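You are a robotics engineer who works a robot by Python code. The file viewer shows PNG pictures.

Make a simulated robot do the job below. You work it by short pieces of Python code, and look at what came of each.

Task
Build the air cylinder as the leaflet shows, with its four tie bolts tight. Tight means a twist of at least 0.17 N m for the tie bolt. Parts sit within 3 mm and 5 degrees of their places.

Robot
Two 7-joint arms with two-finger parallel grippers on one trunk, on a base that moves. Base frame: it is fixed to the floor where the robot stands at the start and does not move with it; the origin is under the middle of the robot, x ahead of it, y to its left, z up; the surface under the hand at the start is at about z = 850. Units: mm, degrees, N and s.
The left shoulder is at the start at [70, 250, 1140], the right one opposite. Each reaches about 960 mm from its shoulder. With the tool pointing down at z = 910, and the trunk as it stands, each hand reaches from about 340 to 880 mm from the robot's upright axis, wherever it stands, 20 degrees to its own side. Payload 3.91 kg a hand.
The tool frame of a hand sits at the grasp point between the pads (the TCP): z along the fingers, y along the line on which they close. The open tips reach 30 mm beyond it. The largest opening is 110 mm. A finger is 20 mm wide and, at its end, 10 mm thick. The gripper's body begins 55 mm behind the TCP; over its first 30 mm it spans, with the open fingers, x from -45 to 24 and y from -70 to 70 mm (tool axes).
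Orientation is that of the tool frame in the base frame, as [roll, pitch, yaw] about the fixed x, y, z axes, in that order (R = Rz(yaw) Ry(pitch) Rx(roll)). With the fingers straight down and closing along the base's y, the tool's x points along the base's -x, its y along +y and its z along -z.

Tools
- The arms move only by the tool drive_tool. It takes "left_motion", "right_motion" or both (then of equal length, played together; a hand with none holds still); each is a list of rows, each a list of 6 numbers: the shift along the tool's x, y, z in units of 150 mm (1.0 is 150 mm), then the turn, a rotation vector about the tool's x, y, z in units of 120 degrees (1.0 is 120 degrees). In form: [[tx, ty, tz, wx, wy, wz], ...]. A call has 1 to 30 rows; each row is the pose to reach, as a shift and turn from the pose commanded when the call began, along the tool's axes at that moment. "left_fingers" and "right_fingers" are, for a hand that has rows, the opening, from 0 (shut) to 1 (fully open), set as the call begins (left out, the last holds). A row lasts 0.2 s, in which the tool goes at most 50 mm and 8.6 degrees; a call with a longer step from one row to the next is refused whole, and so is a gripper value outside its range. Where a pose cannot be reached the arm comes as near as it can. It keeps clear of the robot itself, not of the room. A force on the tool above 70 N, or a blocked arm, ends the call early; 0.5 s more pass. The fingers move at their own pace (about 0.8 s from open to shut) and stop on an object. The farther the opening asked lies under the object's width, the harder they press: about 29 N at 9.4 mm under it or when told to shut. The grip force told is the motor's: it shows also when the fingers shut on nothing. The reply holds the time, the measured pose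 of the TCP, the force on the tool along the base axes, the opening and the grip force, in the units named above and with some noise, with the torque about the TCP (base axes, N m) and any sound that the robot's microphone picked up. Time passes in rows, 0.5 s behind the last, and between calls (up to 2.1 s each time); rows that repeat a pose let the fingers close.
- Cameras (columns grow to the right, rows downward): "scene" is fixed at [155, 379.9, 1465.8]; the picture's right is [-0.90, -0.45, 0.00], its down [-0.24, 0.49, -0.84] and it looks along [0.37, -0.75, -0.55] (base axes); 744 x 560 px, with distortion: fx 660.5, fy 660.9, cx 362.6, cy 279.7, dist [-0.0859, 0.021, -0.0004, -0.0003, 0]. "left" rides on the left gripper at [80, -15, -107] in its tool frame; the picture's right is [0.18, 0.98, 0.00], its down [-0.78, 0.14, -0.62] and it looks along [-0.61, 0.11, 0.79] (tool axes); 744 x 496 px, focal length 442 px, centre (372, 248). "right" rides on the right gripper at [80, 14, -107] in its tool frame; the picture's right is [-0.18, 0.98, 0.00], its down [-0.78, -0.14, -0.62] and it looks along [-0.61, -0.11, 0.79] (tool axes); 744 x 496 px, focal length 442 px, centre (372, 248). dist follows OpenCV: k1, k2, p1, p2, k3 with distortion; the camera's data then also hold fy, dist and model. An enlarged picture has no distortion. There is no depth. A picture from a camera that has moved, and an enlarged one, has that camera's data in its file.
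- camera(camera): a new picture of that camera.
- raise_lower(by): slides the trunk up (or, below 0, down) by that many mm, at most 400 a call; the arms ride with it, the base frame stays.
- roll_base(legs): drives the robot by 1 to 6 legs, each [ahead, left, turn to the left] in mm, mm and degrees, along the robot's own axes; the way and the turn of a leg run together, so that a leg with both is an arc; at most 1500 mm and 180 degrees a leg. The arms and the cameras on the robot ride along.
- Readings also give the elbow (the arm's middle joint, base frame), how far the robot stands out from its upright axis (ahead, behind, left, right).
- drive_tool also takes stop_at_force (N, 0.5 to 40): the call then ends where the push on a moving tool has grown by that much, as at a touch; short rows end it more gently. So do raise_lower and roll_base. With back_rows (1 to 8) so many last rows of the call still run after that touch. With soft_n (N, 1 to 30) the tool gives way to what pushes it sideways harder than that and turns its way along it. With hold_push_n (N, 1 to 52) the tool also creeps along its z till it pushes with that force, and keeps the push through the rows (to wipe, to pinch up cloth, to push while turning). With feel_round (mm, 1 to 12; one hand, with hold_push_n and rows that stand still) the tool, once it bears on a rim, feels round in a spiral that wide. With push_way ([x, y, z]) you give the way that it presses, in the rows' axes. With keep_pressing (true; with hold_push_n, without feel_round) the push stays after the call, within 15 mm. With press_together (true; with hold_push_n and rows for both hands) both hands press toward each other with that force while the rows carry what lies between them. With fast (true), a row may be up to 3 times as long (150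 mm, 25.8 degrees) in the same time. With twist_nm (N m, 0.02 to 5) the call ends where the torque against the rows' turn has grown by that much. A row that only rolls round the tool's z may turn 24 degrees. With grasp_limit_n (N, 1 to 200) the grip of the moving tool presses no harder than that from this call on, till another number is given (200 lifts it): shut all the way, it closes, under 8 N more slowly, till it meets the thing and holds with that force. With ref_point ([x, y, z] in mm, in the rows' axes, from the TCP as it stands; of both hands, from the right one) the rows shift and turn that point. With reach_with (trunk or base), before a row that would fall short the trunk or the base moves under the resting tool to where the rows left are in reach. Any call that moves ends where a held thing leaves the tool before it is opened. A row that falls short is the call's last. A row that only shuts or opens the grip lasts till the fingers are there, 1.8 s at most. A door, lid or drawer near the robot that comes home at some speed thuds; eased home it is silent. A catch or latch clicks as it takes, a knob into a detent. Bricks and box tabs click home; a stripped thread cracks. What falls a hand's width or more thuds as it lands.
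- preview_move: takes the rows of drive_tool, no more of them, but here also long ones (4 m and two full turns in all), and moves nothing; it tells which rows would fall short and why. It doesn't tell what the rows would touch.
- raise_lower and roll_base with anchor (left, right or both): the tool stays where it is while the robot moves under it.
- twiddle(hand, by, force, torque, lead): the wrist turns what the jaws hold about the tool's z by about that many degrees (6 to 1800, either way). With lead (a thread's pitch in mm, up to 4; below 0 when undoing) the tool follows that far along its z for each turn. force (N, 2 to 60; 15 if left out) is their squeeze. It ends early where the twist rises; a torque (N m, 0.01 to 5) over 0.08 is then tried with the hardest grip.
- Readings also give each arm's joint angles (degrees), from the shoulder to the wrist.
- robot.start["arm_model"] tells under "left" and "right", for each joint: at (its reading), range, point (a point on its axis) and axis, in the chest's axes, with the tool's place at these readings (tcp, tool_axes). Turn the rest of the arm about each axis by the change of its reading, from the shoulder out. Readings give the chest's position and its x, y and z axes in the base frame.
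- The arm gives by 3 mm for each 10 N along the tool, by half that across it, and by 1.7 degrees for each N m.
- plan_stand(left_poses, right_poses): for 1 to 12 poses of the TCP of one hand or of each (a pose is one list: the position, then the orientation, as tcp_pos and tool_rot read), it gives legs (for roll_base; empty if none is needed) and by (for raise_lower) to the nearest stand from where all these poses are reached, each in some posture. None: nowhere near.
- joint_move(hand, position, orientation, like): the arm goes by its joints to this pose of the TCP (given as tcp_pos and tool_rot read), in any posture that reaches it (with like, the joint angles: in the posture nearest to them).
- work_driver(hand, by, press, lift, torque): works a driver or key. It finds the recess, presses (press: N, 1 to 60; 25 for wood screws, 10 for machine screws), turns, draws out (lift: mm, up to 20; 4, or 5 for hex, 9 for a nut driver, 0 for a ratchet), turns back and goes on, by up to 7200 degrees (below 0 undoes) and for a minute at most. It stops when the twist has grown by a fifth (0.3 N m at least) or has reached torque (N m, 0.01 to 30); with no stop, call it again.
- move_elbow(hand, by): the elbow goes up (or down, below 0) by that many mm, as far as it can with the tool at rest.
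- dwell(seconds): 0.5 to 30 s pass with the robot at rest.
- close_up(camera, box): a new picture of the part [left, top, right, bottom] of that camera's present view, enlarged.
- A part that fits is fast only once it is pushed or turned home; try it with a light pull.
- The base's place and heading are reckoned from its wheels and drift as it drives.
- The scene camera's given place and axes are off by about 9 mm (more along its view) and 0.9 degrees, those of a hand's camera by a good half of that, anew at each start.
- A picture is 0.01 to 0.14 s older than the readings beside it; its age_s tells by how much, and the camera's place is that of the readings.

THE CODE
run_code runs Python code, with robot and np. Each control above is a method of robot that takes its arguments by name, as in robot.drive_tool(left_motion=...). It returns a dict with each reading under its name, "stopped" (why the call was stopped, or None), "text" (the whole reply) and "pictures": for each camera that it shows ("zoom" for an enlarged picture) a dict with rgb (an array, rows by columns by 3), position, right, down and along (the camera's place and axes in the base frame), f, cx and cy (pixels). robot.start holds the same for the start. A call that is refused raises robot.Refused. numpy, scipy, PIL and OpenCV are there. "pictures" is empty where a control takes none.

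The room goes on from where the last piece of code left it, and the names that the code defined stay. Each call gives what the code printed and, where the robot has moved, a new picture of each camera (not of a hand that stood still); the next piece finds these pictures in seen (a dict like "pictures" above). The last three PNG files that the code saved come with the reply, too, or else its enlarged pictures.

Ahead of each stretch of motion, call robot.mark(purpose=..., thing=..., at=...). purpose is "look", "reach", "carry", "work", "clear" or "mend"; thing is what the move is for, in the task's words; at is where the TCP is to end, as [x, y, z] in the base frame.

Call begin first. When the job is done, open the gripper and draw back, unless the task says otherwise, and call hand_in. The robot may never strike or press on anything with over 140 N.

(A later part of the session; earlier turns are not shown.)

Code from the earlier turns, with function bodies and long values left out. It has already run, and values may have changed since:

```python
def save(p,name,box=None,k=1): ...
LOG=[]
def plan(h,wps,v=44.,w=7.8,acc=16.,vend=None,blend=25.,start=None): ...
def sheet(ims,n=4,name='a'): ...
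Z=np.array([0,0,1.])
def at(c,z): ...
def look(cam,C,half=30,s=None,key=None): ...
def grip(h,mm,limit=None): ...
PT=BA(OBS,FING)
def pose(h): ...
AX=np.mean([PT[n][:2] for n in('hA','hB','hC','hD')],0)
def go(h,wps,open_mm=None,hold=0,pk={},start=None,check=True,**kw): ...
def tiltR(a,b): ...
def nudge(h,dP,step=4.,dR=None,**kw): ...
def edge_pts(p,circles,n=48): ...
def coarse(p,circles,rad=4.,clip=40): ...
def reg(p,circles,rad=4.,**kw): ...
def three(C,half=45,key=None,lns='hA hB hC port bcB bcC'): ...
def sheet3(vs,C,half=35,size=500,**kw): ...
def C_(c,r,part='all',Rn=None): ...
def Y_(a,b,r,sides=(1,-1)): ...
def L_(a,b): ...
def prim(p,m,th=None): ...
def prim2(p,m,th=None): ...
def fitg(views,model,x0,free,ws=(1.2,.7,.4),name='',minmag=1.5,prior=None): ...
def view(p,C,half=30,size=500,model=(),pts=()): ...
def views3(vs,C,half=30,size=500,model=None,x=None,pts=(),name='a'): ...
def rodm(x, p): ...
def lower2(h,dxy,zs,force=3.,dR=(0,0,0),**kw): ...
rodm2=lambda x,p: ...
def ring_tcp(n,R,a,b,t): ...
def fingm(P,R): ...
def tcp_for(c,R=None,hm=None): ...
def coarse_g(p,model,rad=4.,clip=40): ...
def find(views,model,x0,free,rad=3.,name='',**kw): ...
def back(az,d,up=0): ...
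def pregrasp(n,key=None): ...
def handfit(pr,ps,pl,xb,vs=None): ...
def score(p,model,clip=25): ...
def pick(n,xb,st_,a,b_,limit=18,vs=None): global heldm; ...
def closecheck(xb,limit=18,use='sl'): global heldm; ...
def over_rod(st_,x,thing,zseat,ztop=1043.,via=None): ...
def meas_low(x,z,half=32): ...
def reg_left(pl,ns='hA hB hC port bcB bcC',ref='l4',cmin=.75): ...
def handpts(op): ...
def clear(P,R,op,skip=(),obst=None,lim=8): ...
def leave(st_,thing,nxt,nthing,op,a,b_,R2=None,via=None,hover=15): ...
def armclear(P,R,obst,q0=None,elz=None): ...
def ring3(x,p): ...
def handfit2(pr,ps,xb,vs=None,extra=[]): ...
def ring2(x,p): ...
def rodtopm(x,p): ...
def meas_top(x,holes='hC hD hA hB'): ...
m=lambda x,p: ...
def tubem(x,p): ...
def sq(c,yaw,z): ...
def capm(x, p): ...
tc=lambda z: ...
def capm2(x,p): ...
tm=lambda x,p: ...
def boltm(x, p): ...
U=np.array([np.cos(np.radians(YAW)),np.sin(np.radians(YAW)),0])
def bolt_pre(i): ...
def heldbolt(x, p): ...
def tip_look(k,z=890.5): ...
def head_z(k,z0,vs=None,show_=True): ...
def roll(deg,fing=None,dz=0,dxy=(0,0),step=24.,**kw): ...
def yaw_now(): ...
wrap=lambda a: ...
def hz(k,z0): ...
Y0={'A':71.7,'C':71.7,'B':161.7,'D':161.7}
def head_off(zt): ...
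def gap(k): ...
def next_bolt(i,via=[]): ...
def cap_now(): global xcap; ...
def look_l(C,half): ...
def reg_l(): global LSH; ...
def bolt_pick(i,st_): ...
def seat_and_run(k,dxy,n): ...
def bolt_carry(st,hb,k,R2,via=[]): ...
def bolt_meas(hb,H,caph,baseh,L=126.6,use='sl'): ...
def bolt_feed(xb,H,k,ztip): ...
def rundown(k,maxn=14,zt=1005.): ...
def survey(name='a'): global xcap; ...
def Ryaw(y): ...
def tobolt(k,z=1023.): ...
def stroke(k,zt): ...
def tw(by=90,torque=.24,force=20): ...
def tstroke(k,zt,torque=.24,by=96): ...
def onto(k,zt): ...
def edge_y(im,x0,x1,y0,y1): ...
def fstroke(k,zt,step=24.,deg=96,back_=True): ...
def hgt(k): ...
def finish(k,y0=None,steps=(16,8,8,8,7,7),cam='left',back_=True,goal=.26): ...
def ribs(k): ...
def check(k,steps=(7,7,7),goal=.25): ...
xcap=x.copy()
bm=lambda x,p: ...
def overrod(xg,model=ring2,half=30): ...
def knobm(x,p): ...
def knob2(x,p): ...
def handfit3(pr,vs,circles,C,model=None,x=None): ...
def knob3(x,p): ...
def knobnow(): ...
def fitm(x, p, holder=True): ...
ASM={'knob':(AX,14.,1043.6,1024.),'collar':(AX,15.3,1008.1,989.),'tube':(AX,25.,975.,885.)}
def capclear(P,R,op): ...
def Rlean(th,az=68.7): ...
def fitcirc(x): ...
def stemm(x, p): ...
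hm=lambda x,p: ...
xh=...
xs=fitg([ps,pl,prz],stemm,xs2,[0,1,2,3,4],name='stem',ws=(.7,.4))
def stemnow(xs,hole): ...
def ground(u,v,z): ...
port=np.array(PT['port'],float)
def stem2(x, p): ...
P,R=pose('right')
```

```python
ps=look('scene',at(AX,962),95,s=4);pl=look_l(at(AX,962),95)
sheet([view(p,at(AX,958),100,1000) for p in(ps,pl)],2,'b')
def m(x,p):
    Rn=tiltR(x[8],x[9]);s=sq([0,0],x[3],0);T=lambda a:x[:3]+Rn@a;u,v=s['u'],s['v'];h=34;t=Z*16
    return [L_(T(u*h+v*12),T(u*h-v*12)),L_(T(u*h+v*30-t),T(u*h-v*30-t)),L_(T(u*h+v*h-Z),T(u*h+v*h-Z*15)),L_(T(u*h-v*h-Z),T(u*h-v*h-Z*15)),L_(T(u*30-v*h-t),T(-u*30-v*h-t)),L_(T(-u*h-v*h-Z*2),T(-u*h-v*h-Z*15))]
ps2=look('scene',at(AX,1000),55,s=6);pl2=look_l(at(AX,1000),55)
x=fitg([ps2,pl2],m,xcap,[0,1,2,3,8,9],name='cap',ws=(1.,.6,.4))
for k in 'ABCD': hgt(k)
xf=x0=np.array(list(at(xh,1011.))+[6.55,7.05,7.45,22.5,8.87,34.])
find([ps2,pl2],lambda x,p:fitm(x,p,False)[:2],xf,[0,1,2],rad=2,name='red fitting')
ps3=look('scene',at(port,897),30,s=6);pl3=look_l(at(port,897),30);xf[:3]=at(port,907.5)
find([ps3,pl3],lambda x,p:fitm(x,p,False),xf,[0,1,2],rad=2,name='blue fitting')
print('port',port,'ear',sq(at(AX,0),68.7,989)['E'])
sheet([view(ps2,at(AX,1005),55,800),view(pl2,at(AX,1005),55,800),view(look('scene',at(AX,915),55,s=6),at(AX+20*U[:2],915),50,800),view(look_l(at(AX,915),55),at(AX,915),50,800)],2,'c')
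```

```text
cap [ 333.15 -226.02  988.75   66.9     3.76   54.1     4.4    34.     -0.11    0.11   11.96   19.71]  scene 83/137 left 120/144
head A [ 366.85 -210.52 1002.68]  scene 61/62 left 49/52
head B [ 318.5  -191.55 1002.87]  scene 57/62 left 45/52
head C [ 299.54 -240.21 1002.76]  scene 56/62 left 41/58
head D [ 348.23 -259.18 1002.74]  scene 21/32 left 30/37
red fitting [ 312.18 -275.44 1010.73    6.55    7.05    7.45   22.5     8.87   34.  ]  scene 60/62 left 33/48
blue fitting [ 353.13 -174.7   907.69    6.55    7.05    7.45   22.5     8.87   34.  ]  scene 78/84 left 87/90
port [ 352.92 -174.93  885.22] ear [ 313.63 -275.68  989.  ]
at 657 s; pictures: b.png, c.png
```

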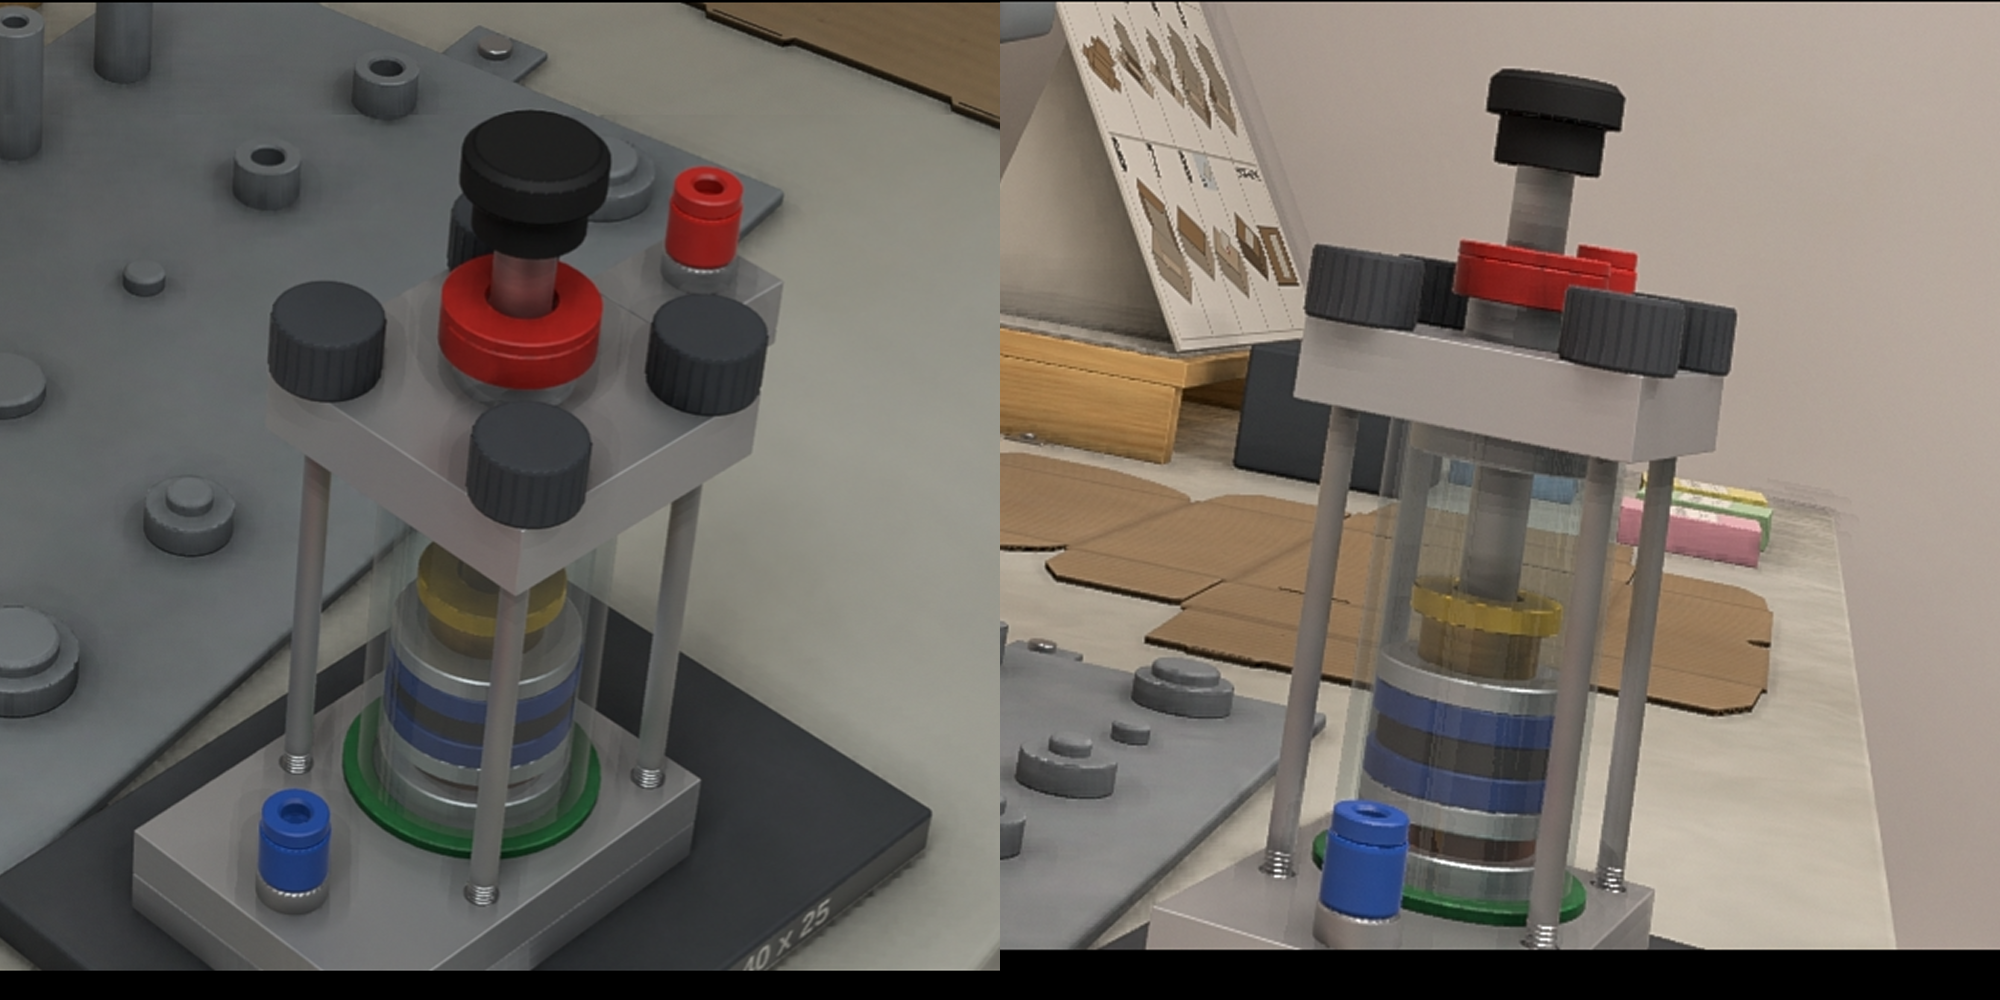

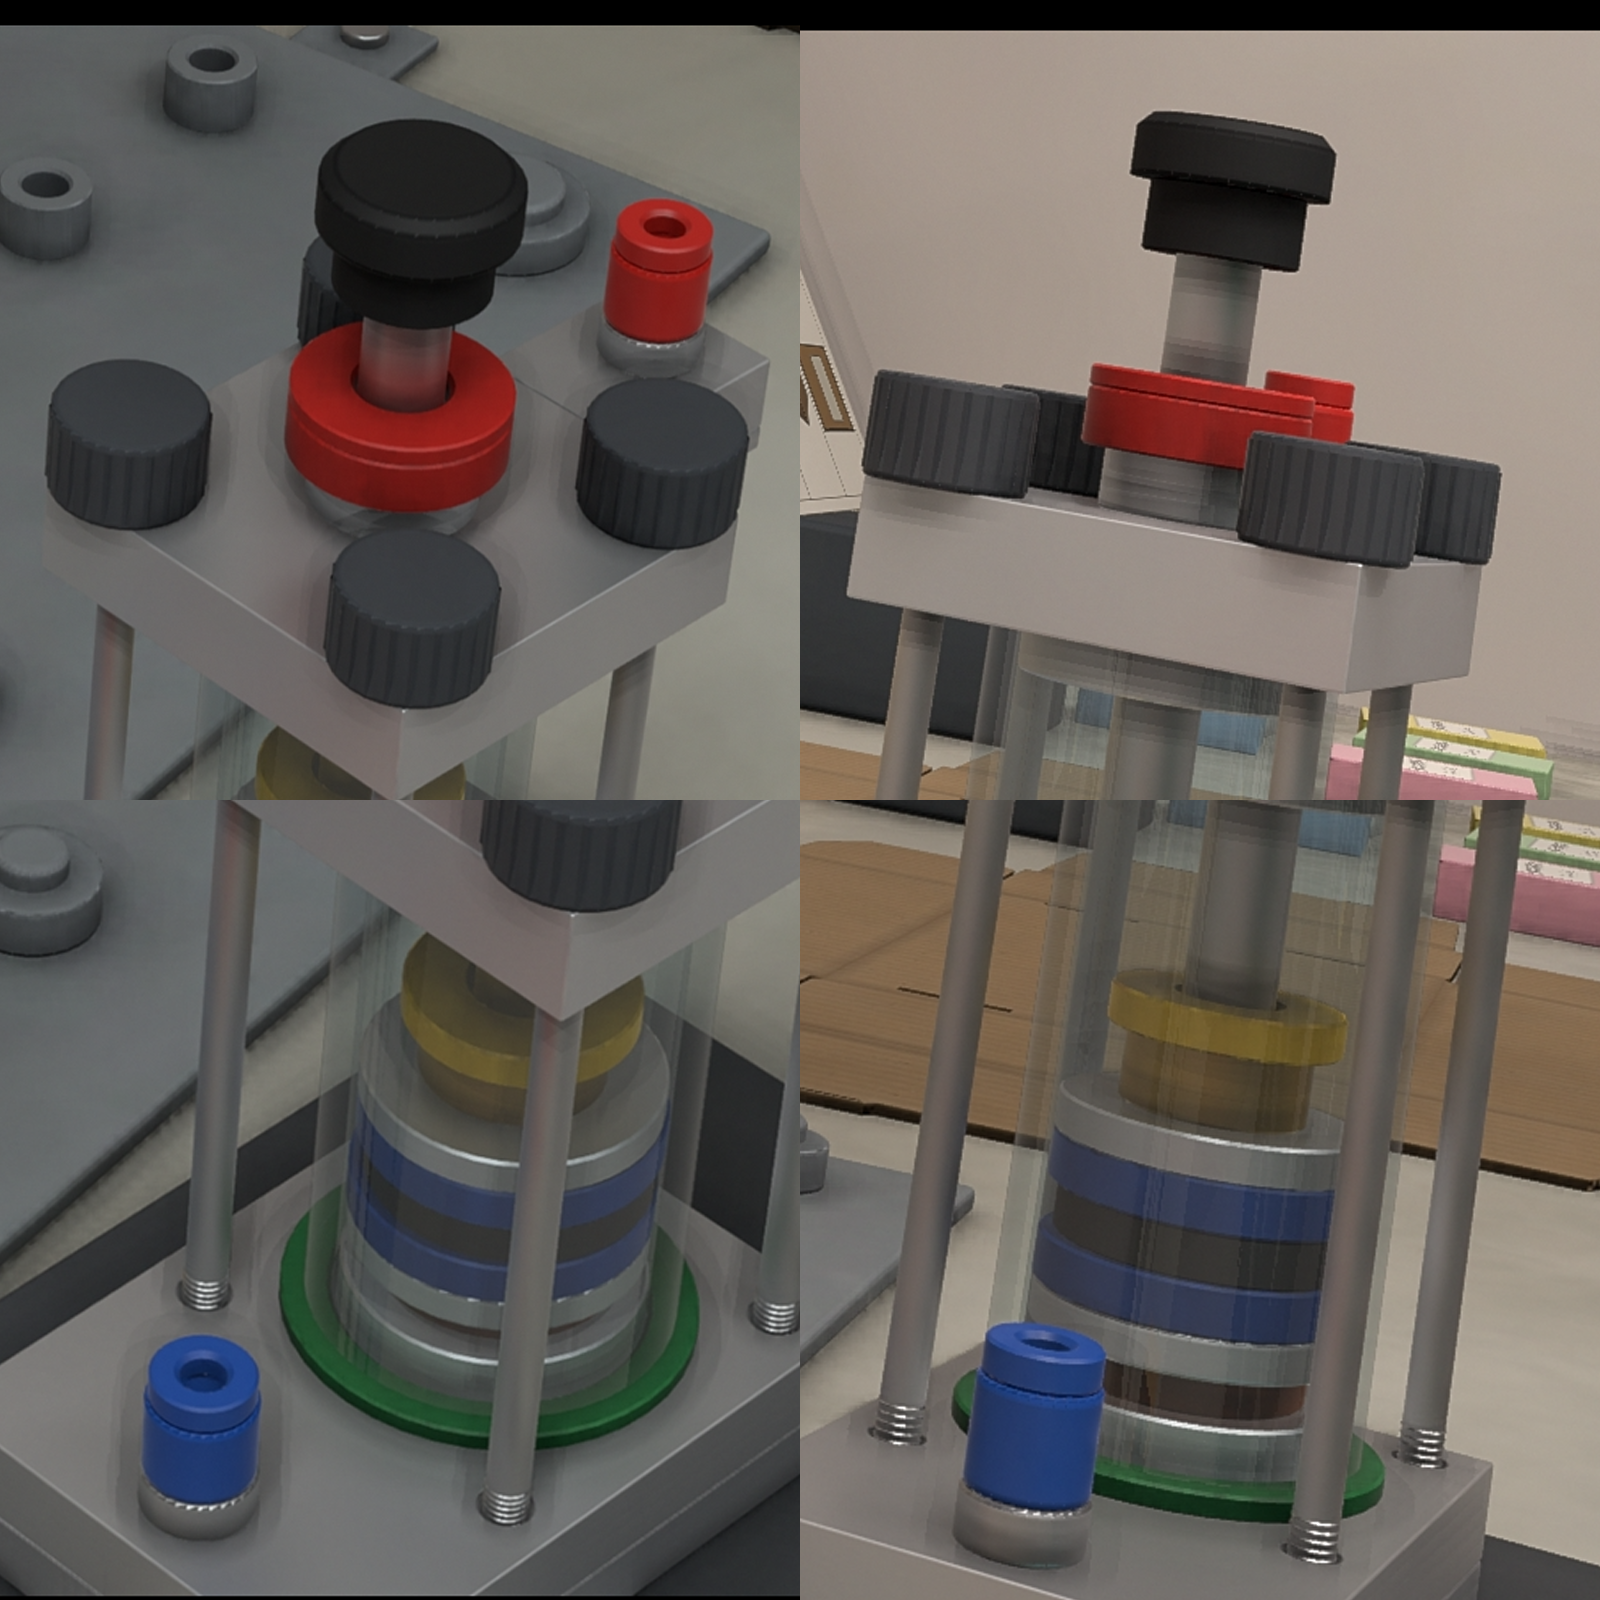

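```python
print([(l['time'],x) for l in LOG for x in l['text'].split('\n') if x.startswith('heard')])
res={k:[] for k in 'ABCD'}
for it in range(3):
    for k in 'ABCD':
        H=at(PT['h'+k],996);pl=look_l(at(AX,996),48);ps=look('scene',at(AX,996),50,s=6)
        ml=lambda x,p:[C_(x[:3],10.3,'far'),C_(x[:3]-Z*13.3,10.9,'near')]
        a=fitg([pl],lambda x,p:ml(x,p)[:1],at(PT['h'+k],1002.8),[2],ws=(.6,.4))[2]
        b=fitg([pl],lambda x,p:ml(x,p)[1:],at(PT['h'+k],1002.8),[2],ws=(.6,.4))[2]
        c=fitg([ps],lambda x,p:[C_(x[:3]-Z*.2,11.1,'far')],at(PT['h'+k],1002.8),[0,2],ws=(.6,.4))[2]
        res[k].append([a,b,c])
for k in res: print(k,np.mean(res[k],0).round(2),np.std(res[k],0).round(2))
Rb=Ryaw(130.);Pb=at(PT['hB'],1023)
for y in (135,113,92): print(y,clear(Pb,Ryaw(y),32,obst=ASM,skip=('headB','boltB'),lim=25))
pl=look_l(at(AX,996),48);save(view(pl,at(AX,994),44,1600)[500:1100],'a')
```

```text
[(613.9, 'heard: snap'), (624.4, 'heard: snap'), (638.1, 'heard: snap'), (653.3, 'heard: snap')]
A [1002.32 1002.58 1002.63] [0.   0.01 0.  ]
B [1002.58 1002.66 1002.7 ] [0. 0. 0.]
C [1002.46 1002.72 1002.59] [0. 0. 0.]
D [1002.38 1002.73 1002.27] [0.   0.04 0.02]
135 {'knob': 10.5, 'collar': 9.2, 'tube': 17.7, 'headC': 12.2, 'boltC': 20.9}
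113 {'knob': 17.1, 'collar': 15.8, 'tube': 18.7, 'headA': 17.0, 'headC': 17.7}
92 {'knob': 10.4, 'collar': 9.1, 'tube': 17.7, 'headA': 12.1, 'boltA': 20.7}
at 657 s; pictures: a.png
```

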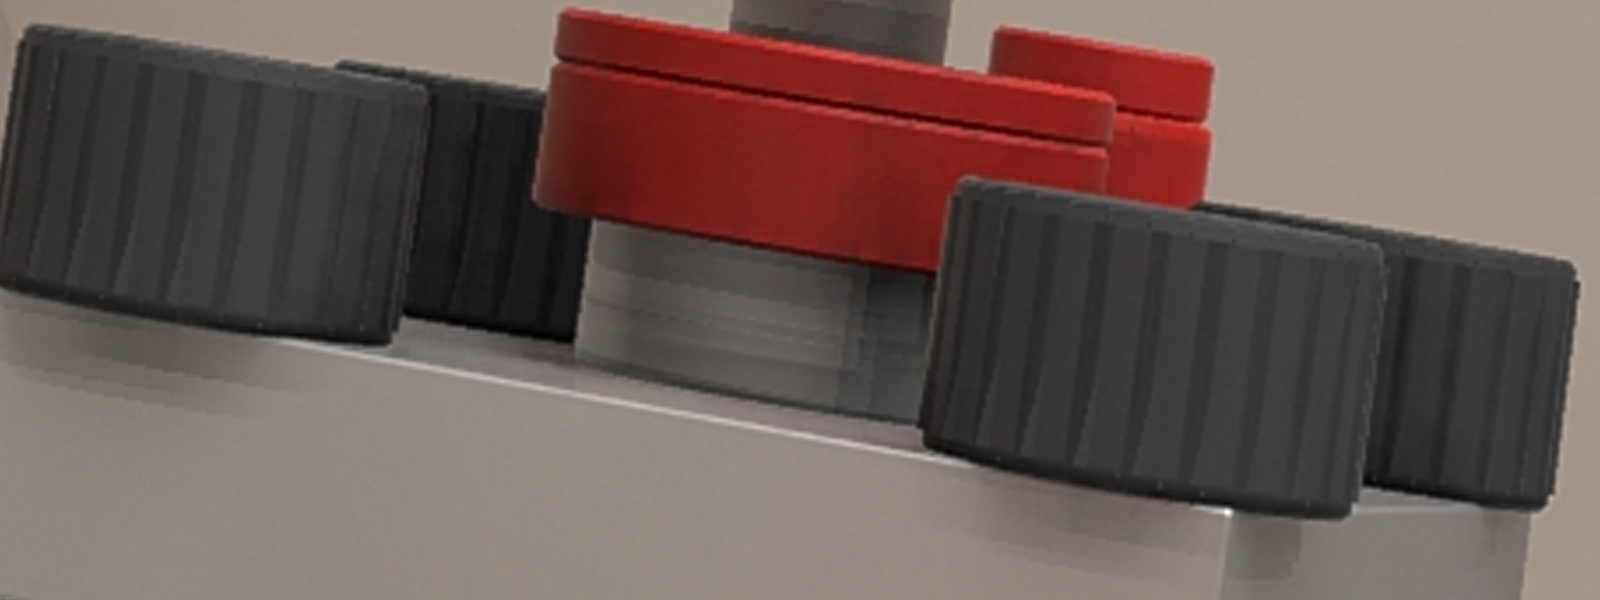

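```python
ASM['bluefit']=(port[:2],7.5,908.,885.)
Y0['B']=135.;Rb=Ryaw(135.);HB=np.array(PT['hB'],float)
P,R=pose('right')
wps=[(at(HB+[25,35,0],1078),Rb),(at(HB,1066),Rb),(at(HB,1046),Rb)]
path=plan('right',wps,start=(P,R),blend=16)
cl=[min(list(clear(q[0],q[1],34 if i>3 else 80,obst=ASM,lim=60).values())+[60]) for i,q in enumerate(path)];print(cl)
assert min(cl)>8
robot.mark(purpose='reach',thing='tie bolt',at=[float(HB[0]+2.4),float(HB[1]),1023.])
r=go('right',wps,open_mm=32.5,pk=dict(blend=16))
d=head_off(1002.8);print('head off',d,pose('right')[0],r['right_elbow'])
```

```text
[60, 60, 56.4, 48.6, 50.5, 46.5, 43.8, 35.5, 30.1, 21.3, 11.5, 10.6, 10.6]
t 659.8 stop: None | right [321.3, -192.3, 1047.5] [-180.0, -0.1, 135.4] F [-0.7, -0.2, 0.9] T [0.01, -0.03, -0.03] open 32.7 grip 0.0 q [112.2, 49.2, -93.4, 121.9, -70.7, 93.7, -62.3]
   > right joints allow a turn about the tool's z of: [250.0, -110.0]
   rows 13 moved-asked [ 0.46 -0.55  1.5 ] rot err [0.07 0.07 0.4 ]
head off [ 0.58 -0.08] [ 318.9 -192.1 1047.5] [189.2, -542.5, 1209.7]
at 660 s; pictures: scene, right, 1235_zoom.png
```

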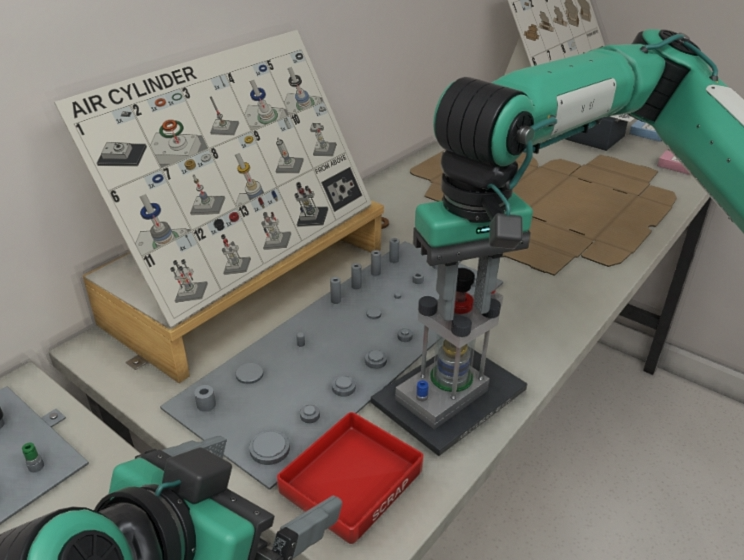

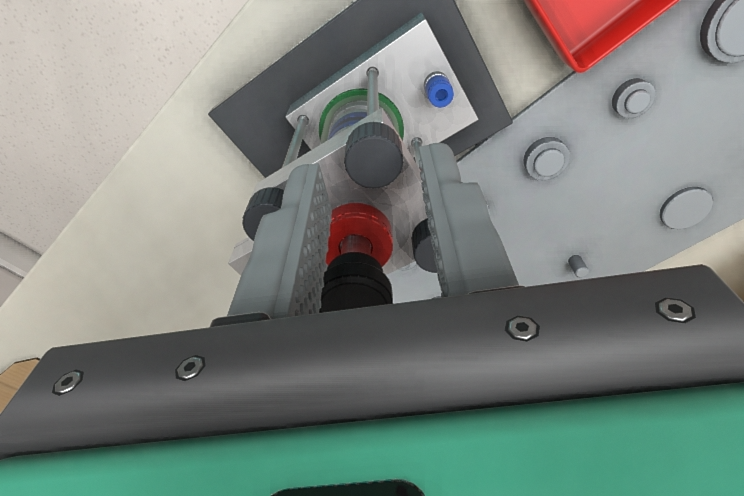

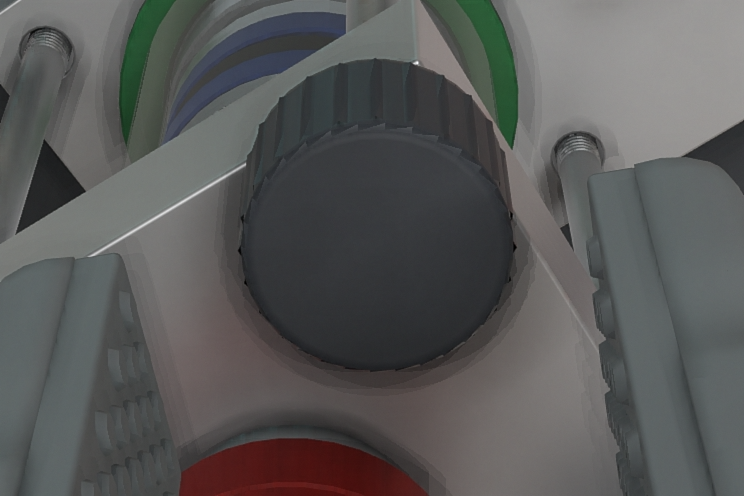

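```python
P,R=pose('right')
r=go('right',[(P+[d[0],d[1],1023-P[2]],R)],pk=dict(acc=10),stop_at_force=6.)
assert not r['stopped']
print(head_off(1002.8))
robot.mark(purpose='work',thing='tie bolt',at=[float(HB[0]+2.4),float(HB[1]),1023.])
grip('right',0,200);pp=[ribs('B')];T=[]
for i in range(5):
    r=roll(7,step=3.5);pp.append(ribs('B'));T.append(r['right_torque'][2])
    if T[-1]>=.25: break
print(T);sheet([p['rgb'][:300, 100:644] for p in pp],3)
```

```text
t 661.2 stop: None | right [321.3, -192.9, 1021.6] [-180.0, -0.1, 135.3] F [-0.5, 0.2, 0.5] T [-0.04, -0.02, 0.0] open 32.7 grip 0.1 q [110.5, 49.5, -95.5, 123.0, -73.5, 91.2, -62.1]
   > right joints allow a turn about the tool's z of: [240.0, -110.0]
   rows 3 moved-asked [-0.58 -0.52 -1.4 ] rot err [ 0.   0.  -0.1]
[-1.38  0.68]
t 661.8 stop: None | right [321.7, -191.7, 1023.3] [-179.8, -0.1, 135.2] F [-2.1, -2.0, 0.2] T [-0.02, 0.03, -0.02] open 21.0 grip 29.1 q [110.5, 49.4, -95.5, 122.9, -73.4, 91.3, -62.1]
   > right joints allow a turn about the tool's z of: [240.0, -110.0]
t 663.2 [322.0, -192.2, 1023.3] [-179.8, 0.0, 128.4] F [-0.4, -4.9, 0.6] Tz 0.04 op 20.5 g 28.8 []
t 663.9 [321.5, -191.4, 1023.4] [-179.8, 0.1, 121.9] F [-1.4, -1.9, 0.3] Tz 0.2 op 20.5 g 28.8 []
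t 664.7 [321.4, -191.4, 1023.3] [180.0, 0.1, 114.5] F [-1.5, -2.8, 2.1] Tz 0.25 op 20.5 g 29.4 []
[0.04, 0.2, 0.25]
at 665 s; pictures: scene, right, a.png
```

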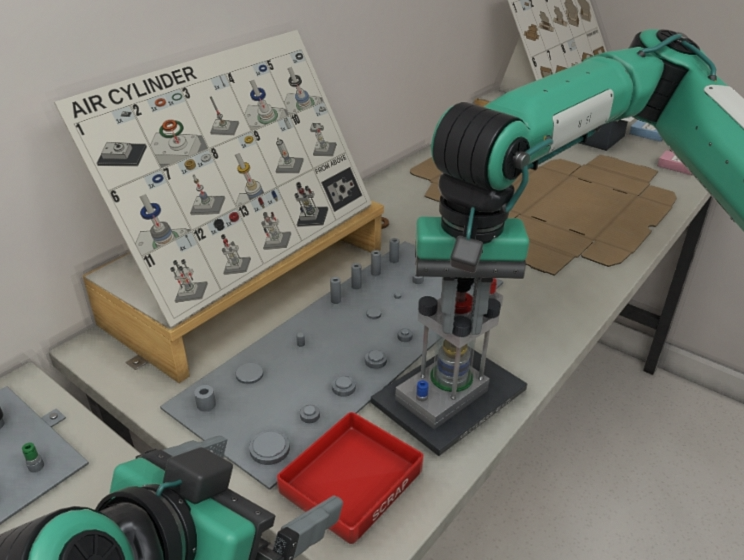

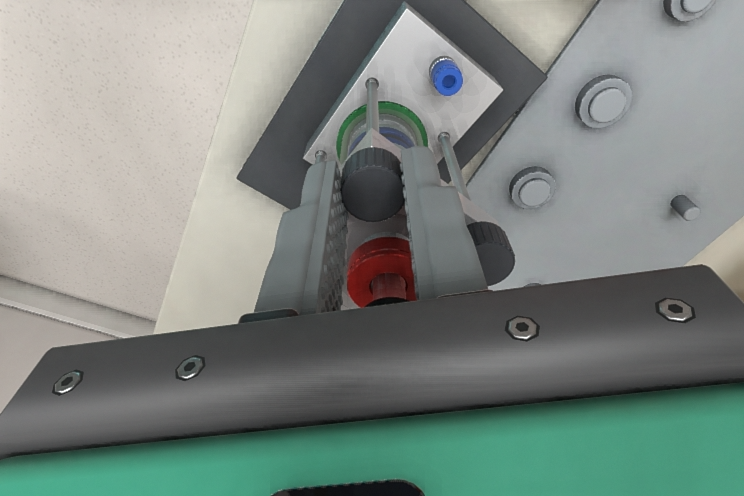

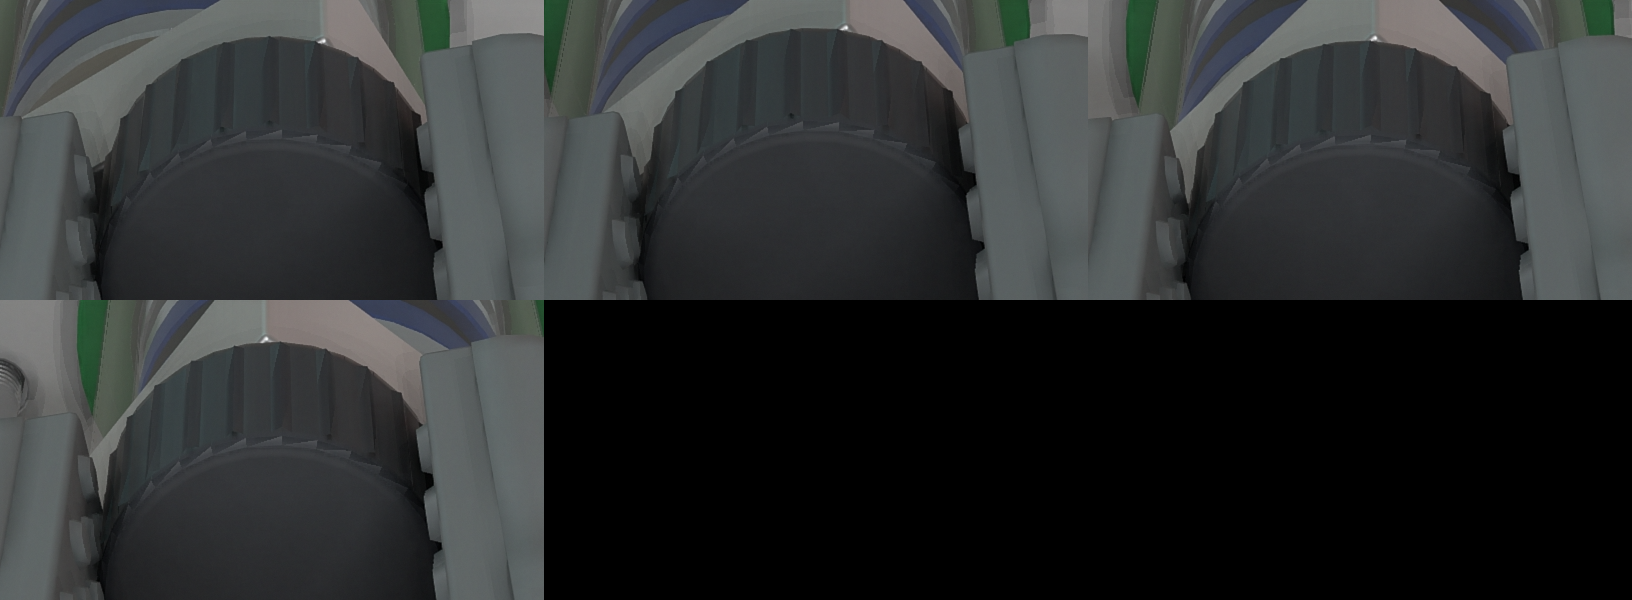

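```python
robot.mark(purpose='clear',thing='tie bolt',at=[440.,-140.,1120.])
r=grip('right',32)
P,R=pose('right')
wps=[(at(P,1088),R),(np.array([437.,-140.,1120.]),R)]
path=plan('right',wps,start=(P,R),blend=20,acc=12)
cl=[min(list(clear(q[0],q[1],32,obst=ASM,skip=('headB','boltB'),lim=60).values())+[60]) for q in path];print(cl)
assert min(cl)>8
r=go('right',wps,open_mm=60,pk=dict(blend=20,acc=12))
ps=look('scene',at(AX,962),95,s=4);pl=look_l(at(AX,962),95)
sheet([view(p,at(AX,962),98,900) for p in(ps,pl)],2,'b')
ps2=look('scene',at(AX,1000),55,s=6);pl2=look_l(at(AX,1000),55)
x=fitg([ps2,pl2],m,xcap,[0,1,2,3,8,9],name='cap',ws=(1.,.6,.4))
im0=robot.start['pictures']['scene']['rgb'];im1=robot.camera(camera='scene')['pictures']['scene']['rgb']
save(np.hstack([im0,im1]),'c')
```

```text
t 665.4 stop: None | right [322.4, -191.4, 1021.8] [180.0, 0.1, 114.4] F [-0.4, 0.6, -0.3] T [-0.01, 0.01, 0.0] open 32.6 grip 0.0 q [112.3, 49.1, -97.6, 123.0, -72.9, 90.1, -41.5]
   > right joints allow a turn about the tool's z of: [220.0, -130.0]
[14.7, 16.0, 15.9, 25.1, 45.5, 60, 60, 60, 60]
t 668.2 stop: None | right [438.3, -141.5, 1121.9] [-179.9, 0.0, 114.0] F [0.4, 0.3, -0.6] T [-0.02, 0.02, 0.04] open 60.5 grip 0.0 q [115.5, 33.6, -94.1, 94.4, -68.2, 98.4, -52.3]
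   > right joints allow a turn about the tool's z of: [250.0, -120.0]
   rows 9 moved-asked [-1.1 -1.3  1.9] rot err [ 0.05  0.13 -0.4 ]
cap [ 333.08 -225.87  988.83   66.84    3.76   54.1     4.4    34.     -0.1     0.11   11.96   19.71]  scene 88/141 left 121/144
at 668 s; pictures: scene, right, b.png, c.png
```

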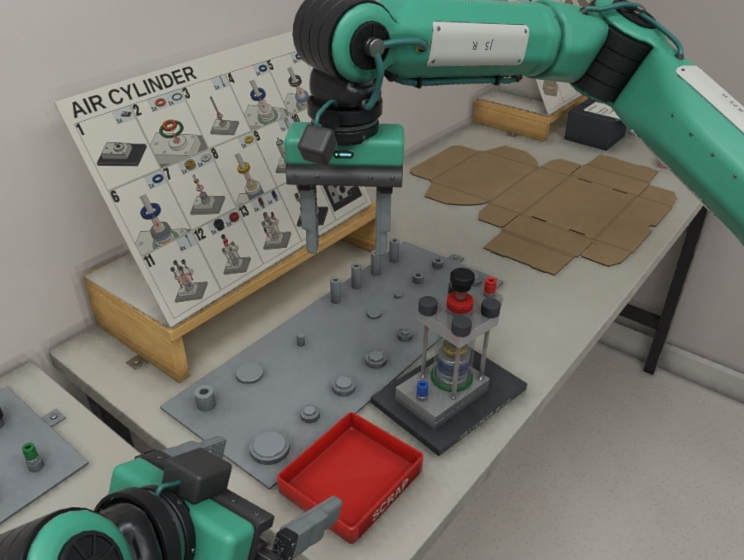

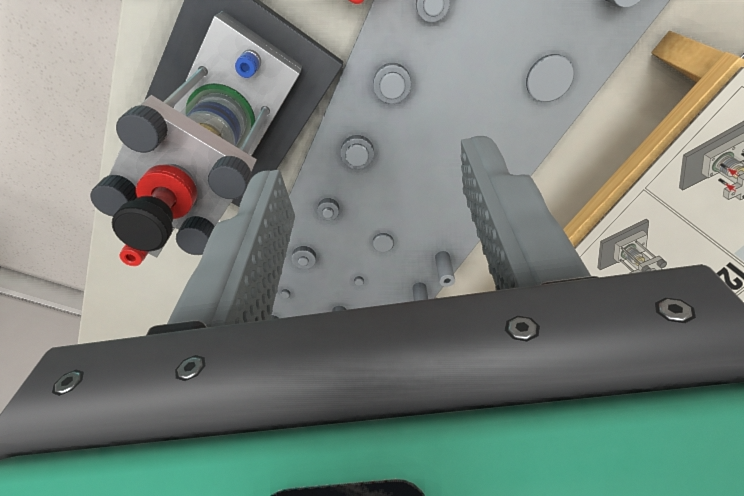

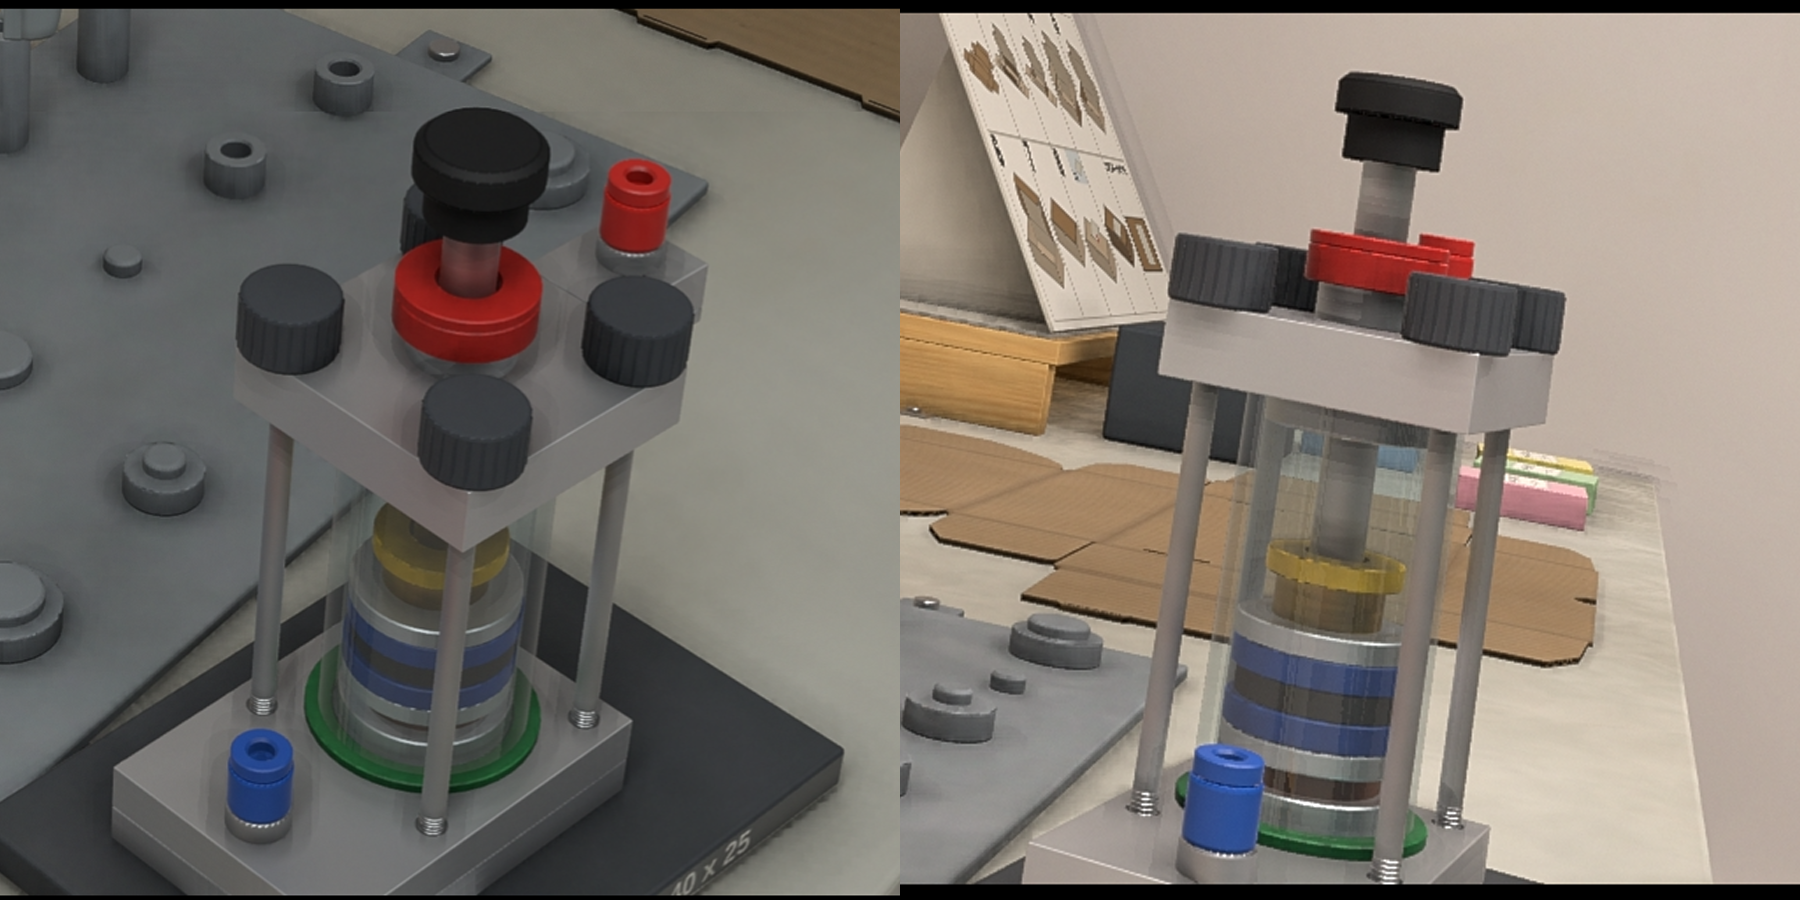

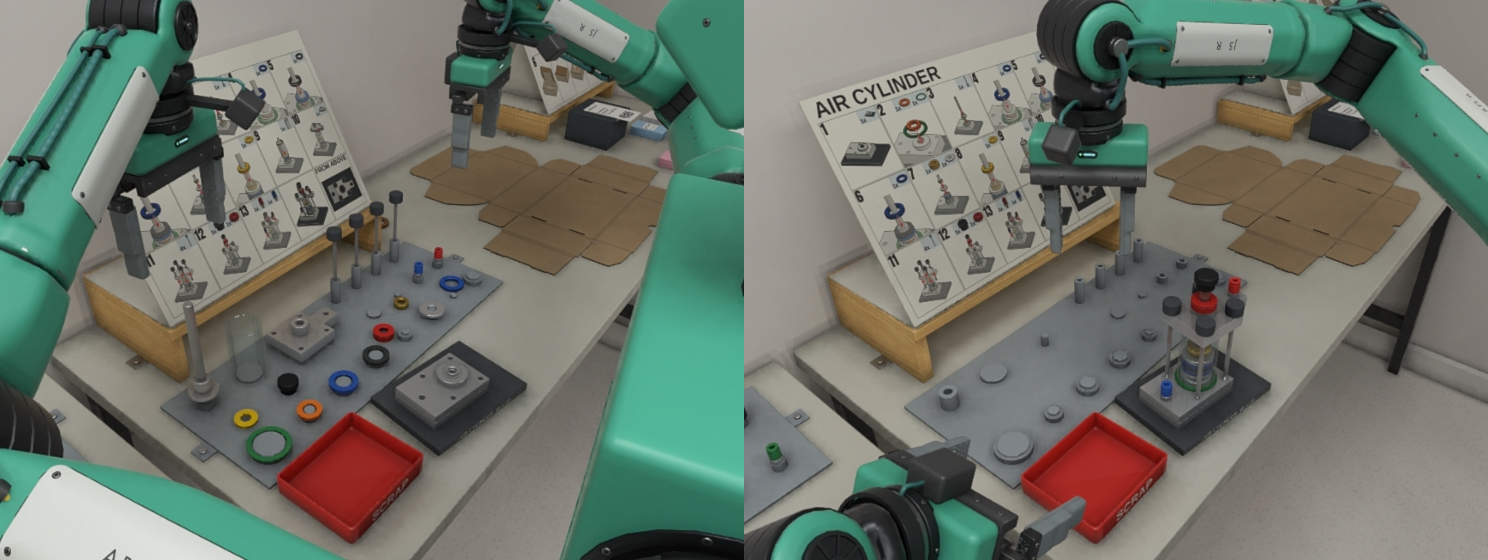

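Request:
hand_in()

```text
Handed in.
```

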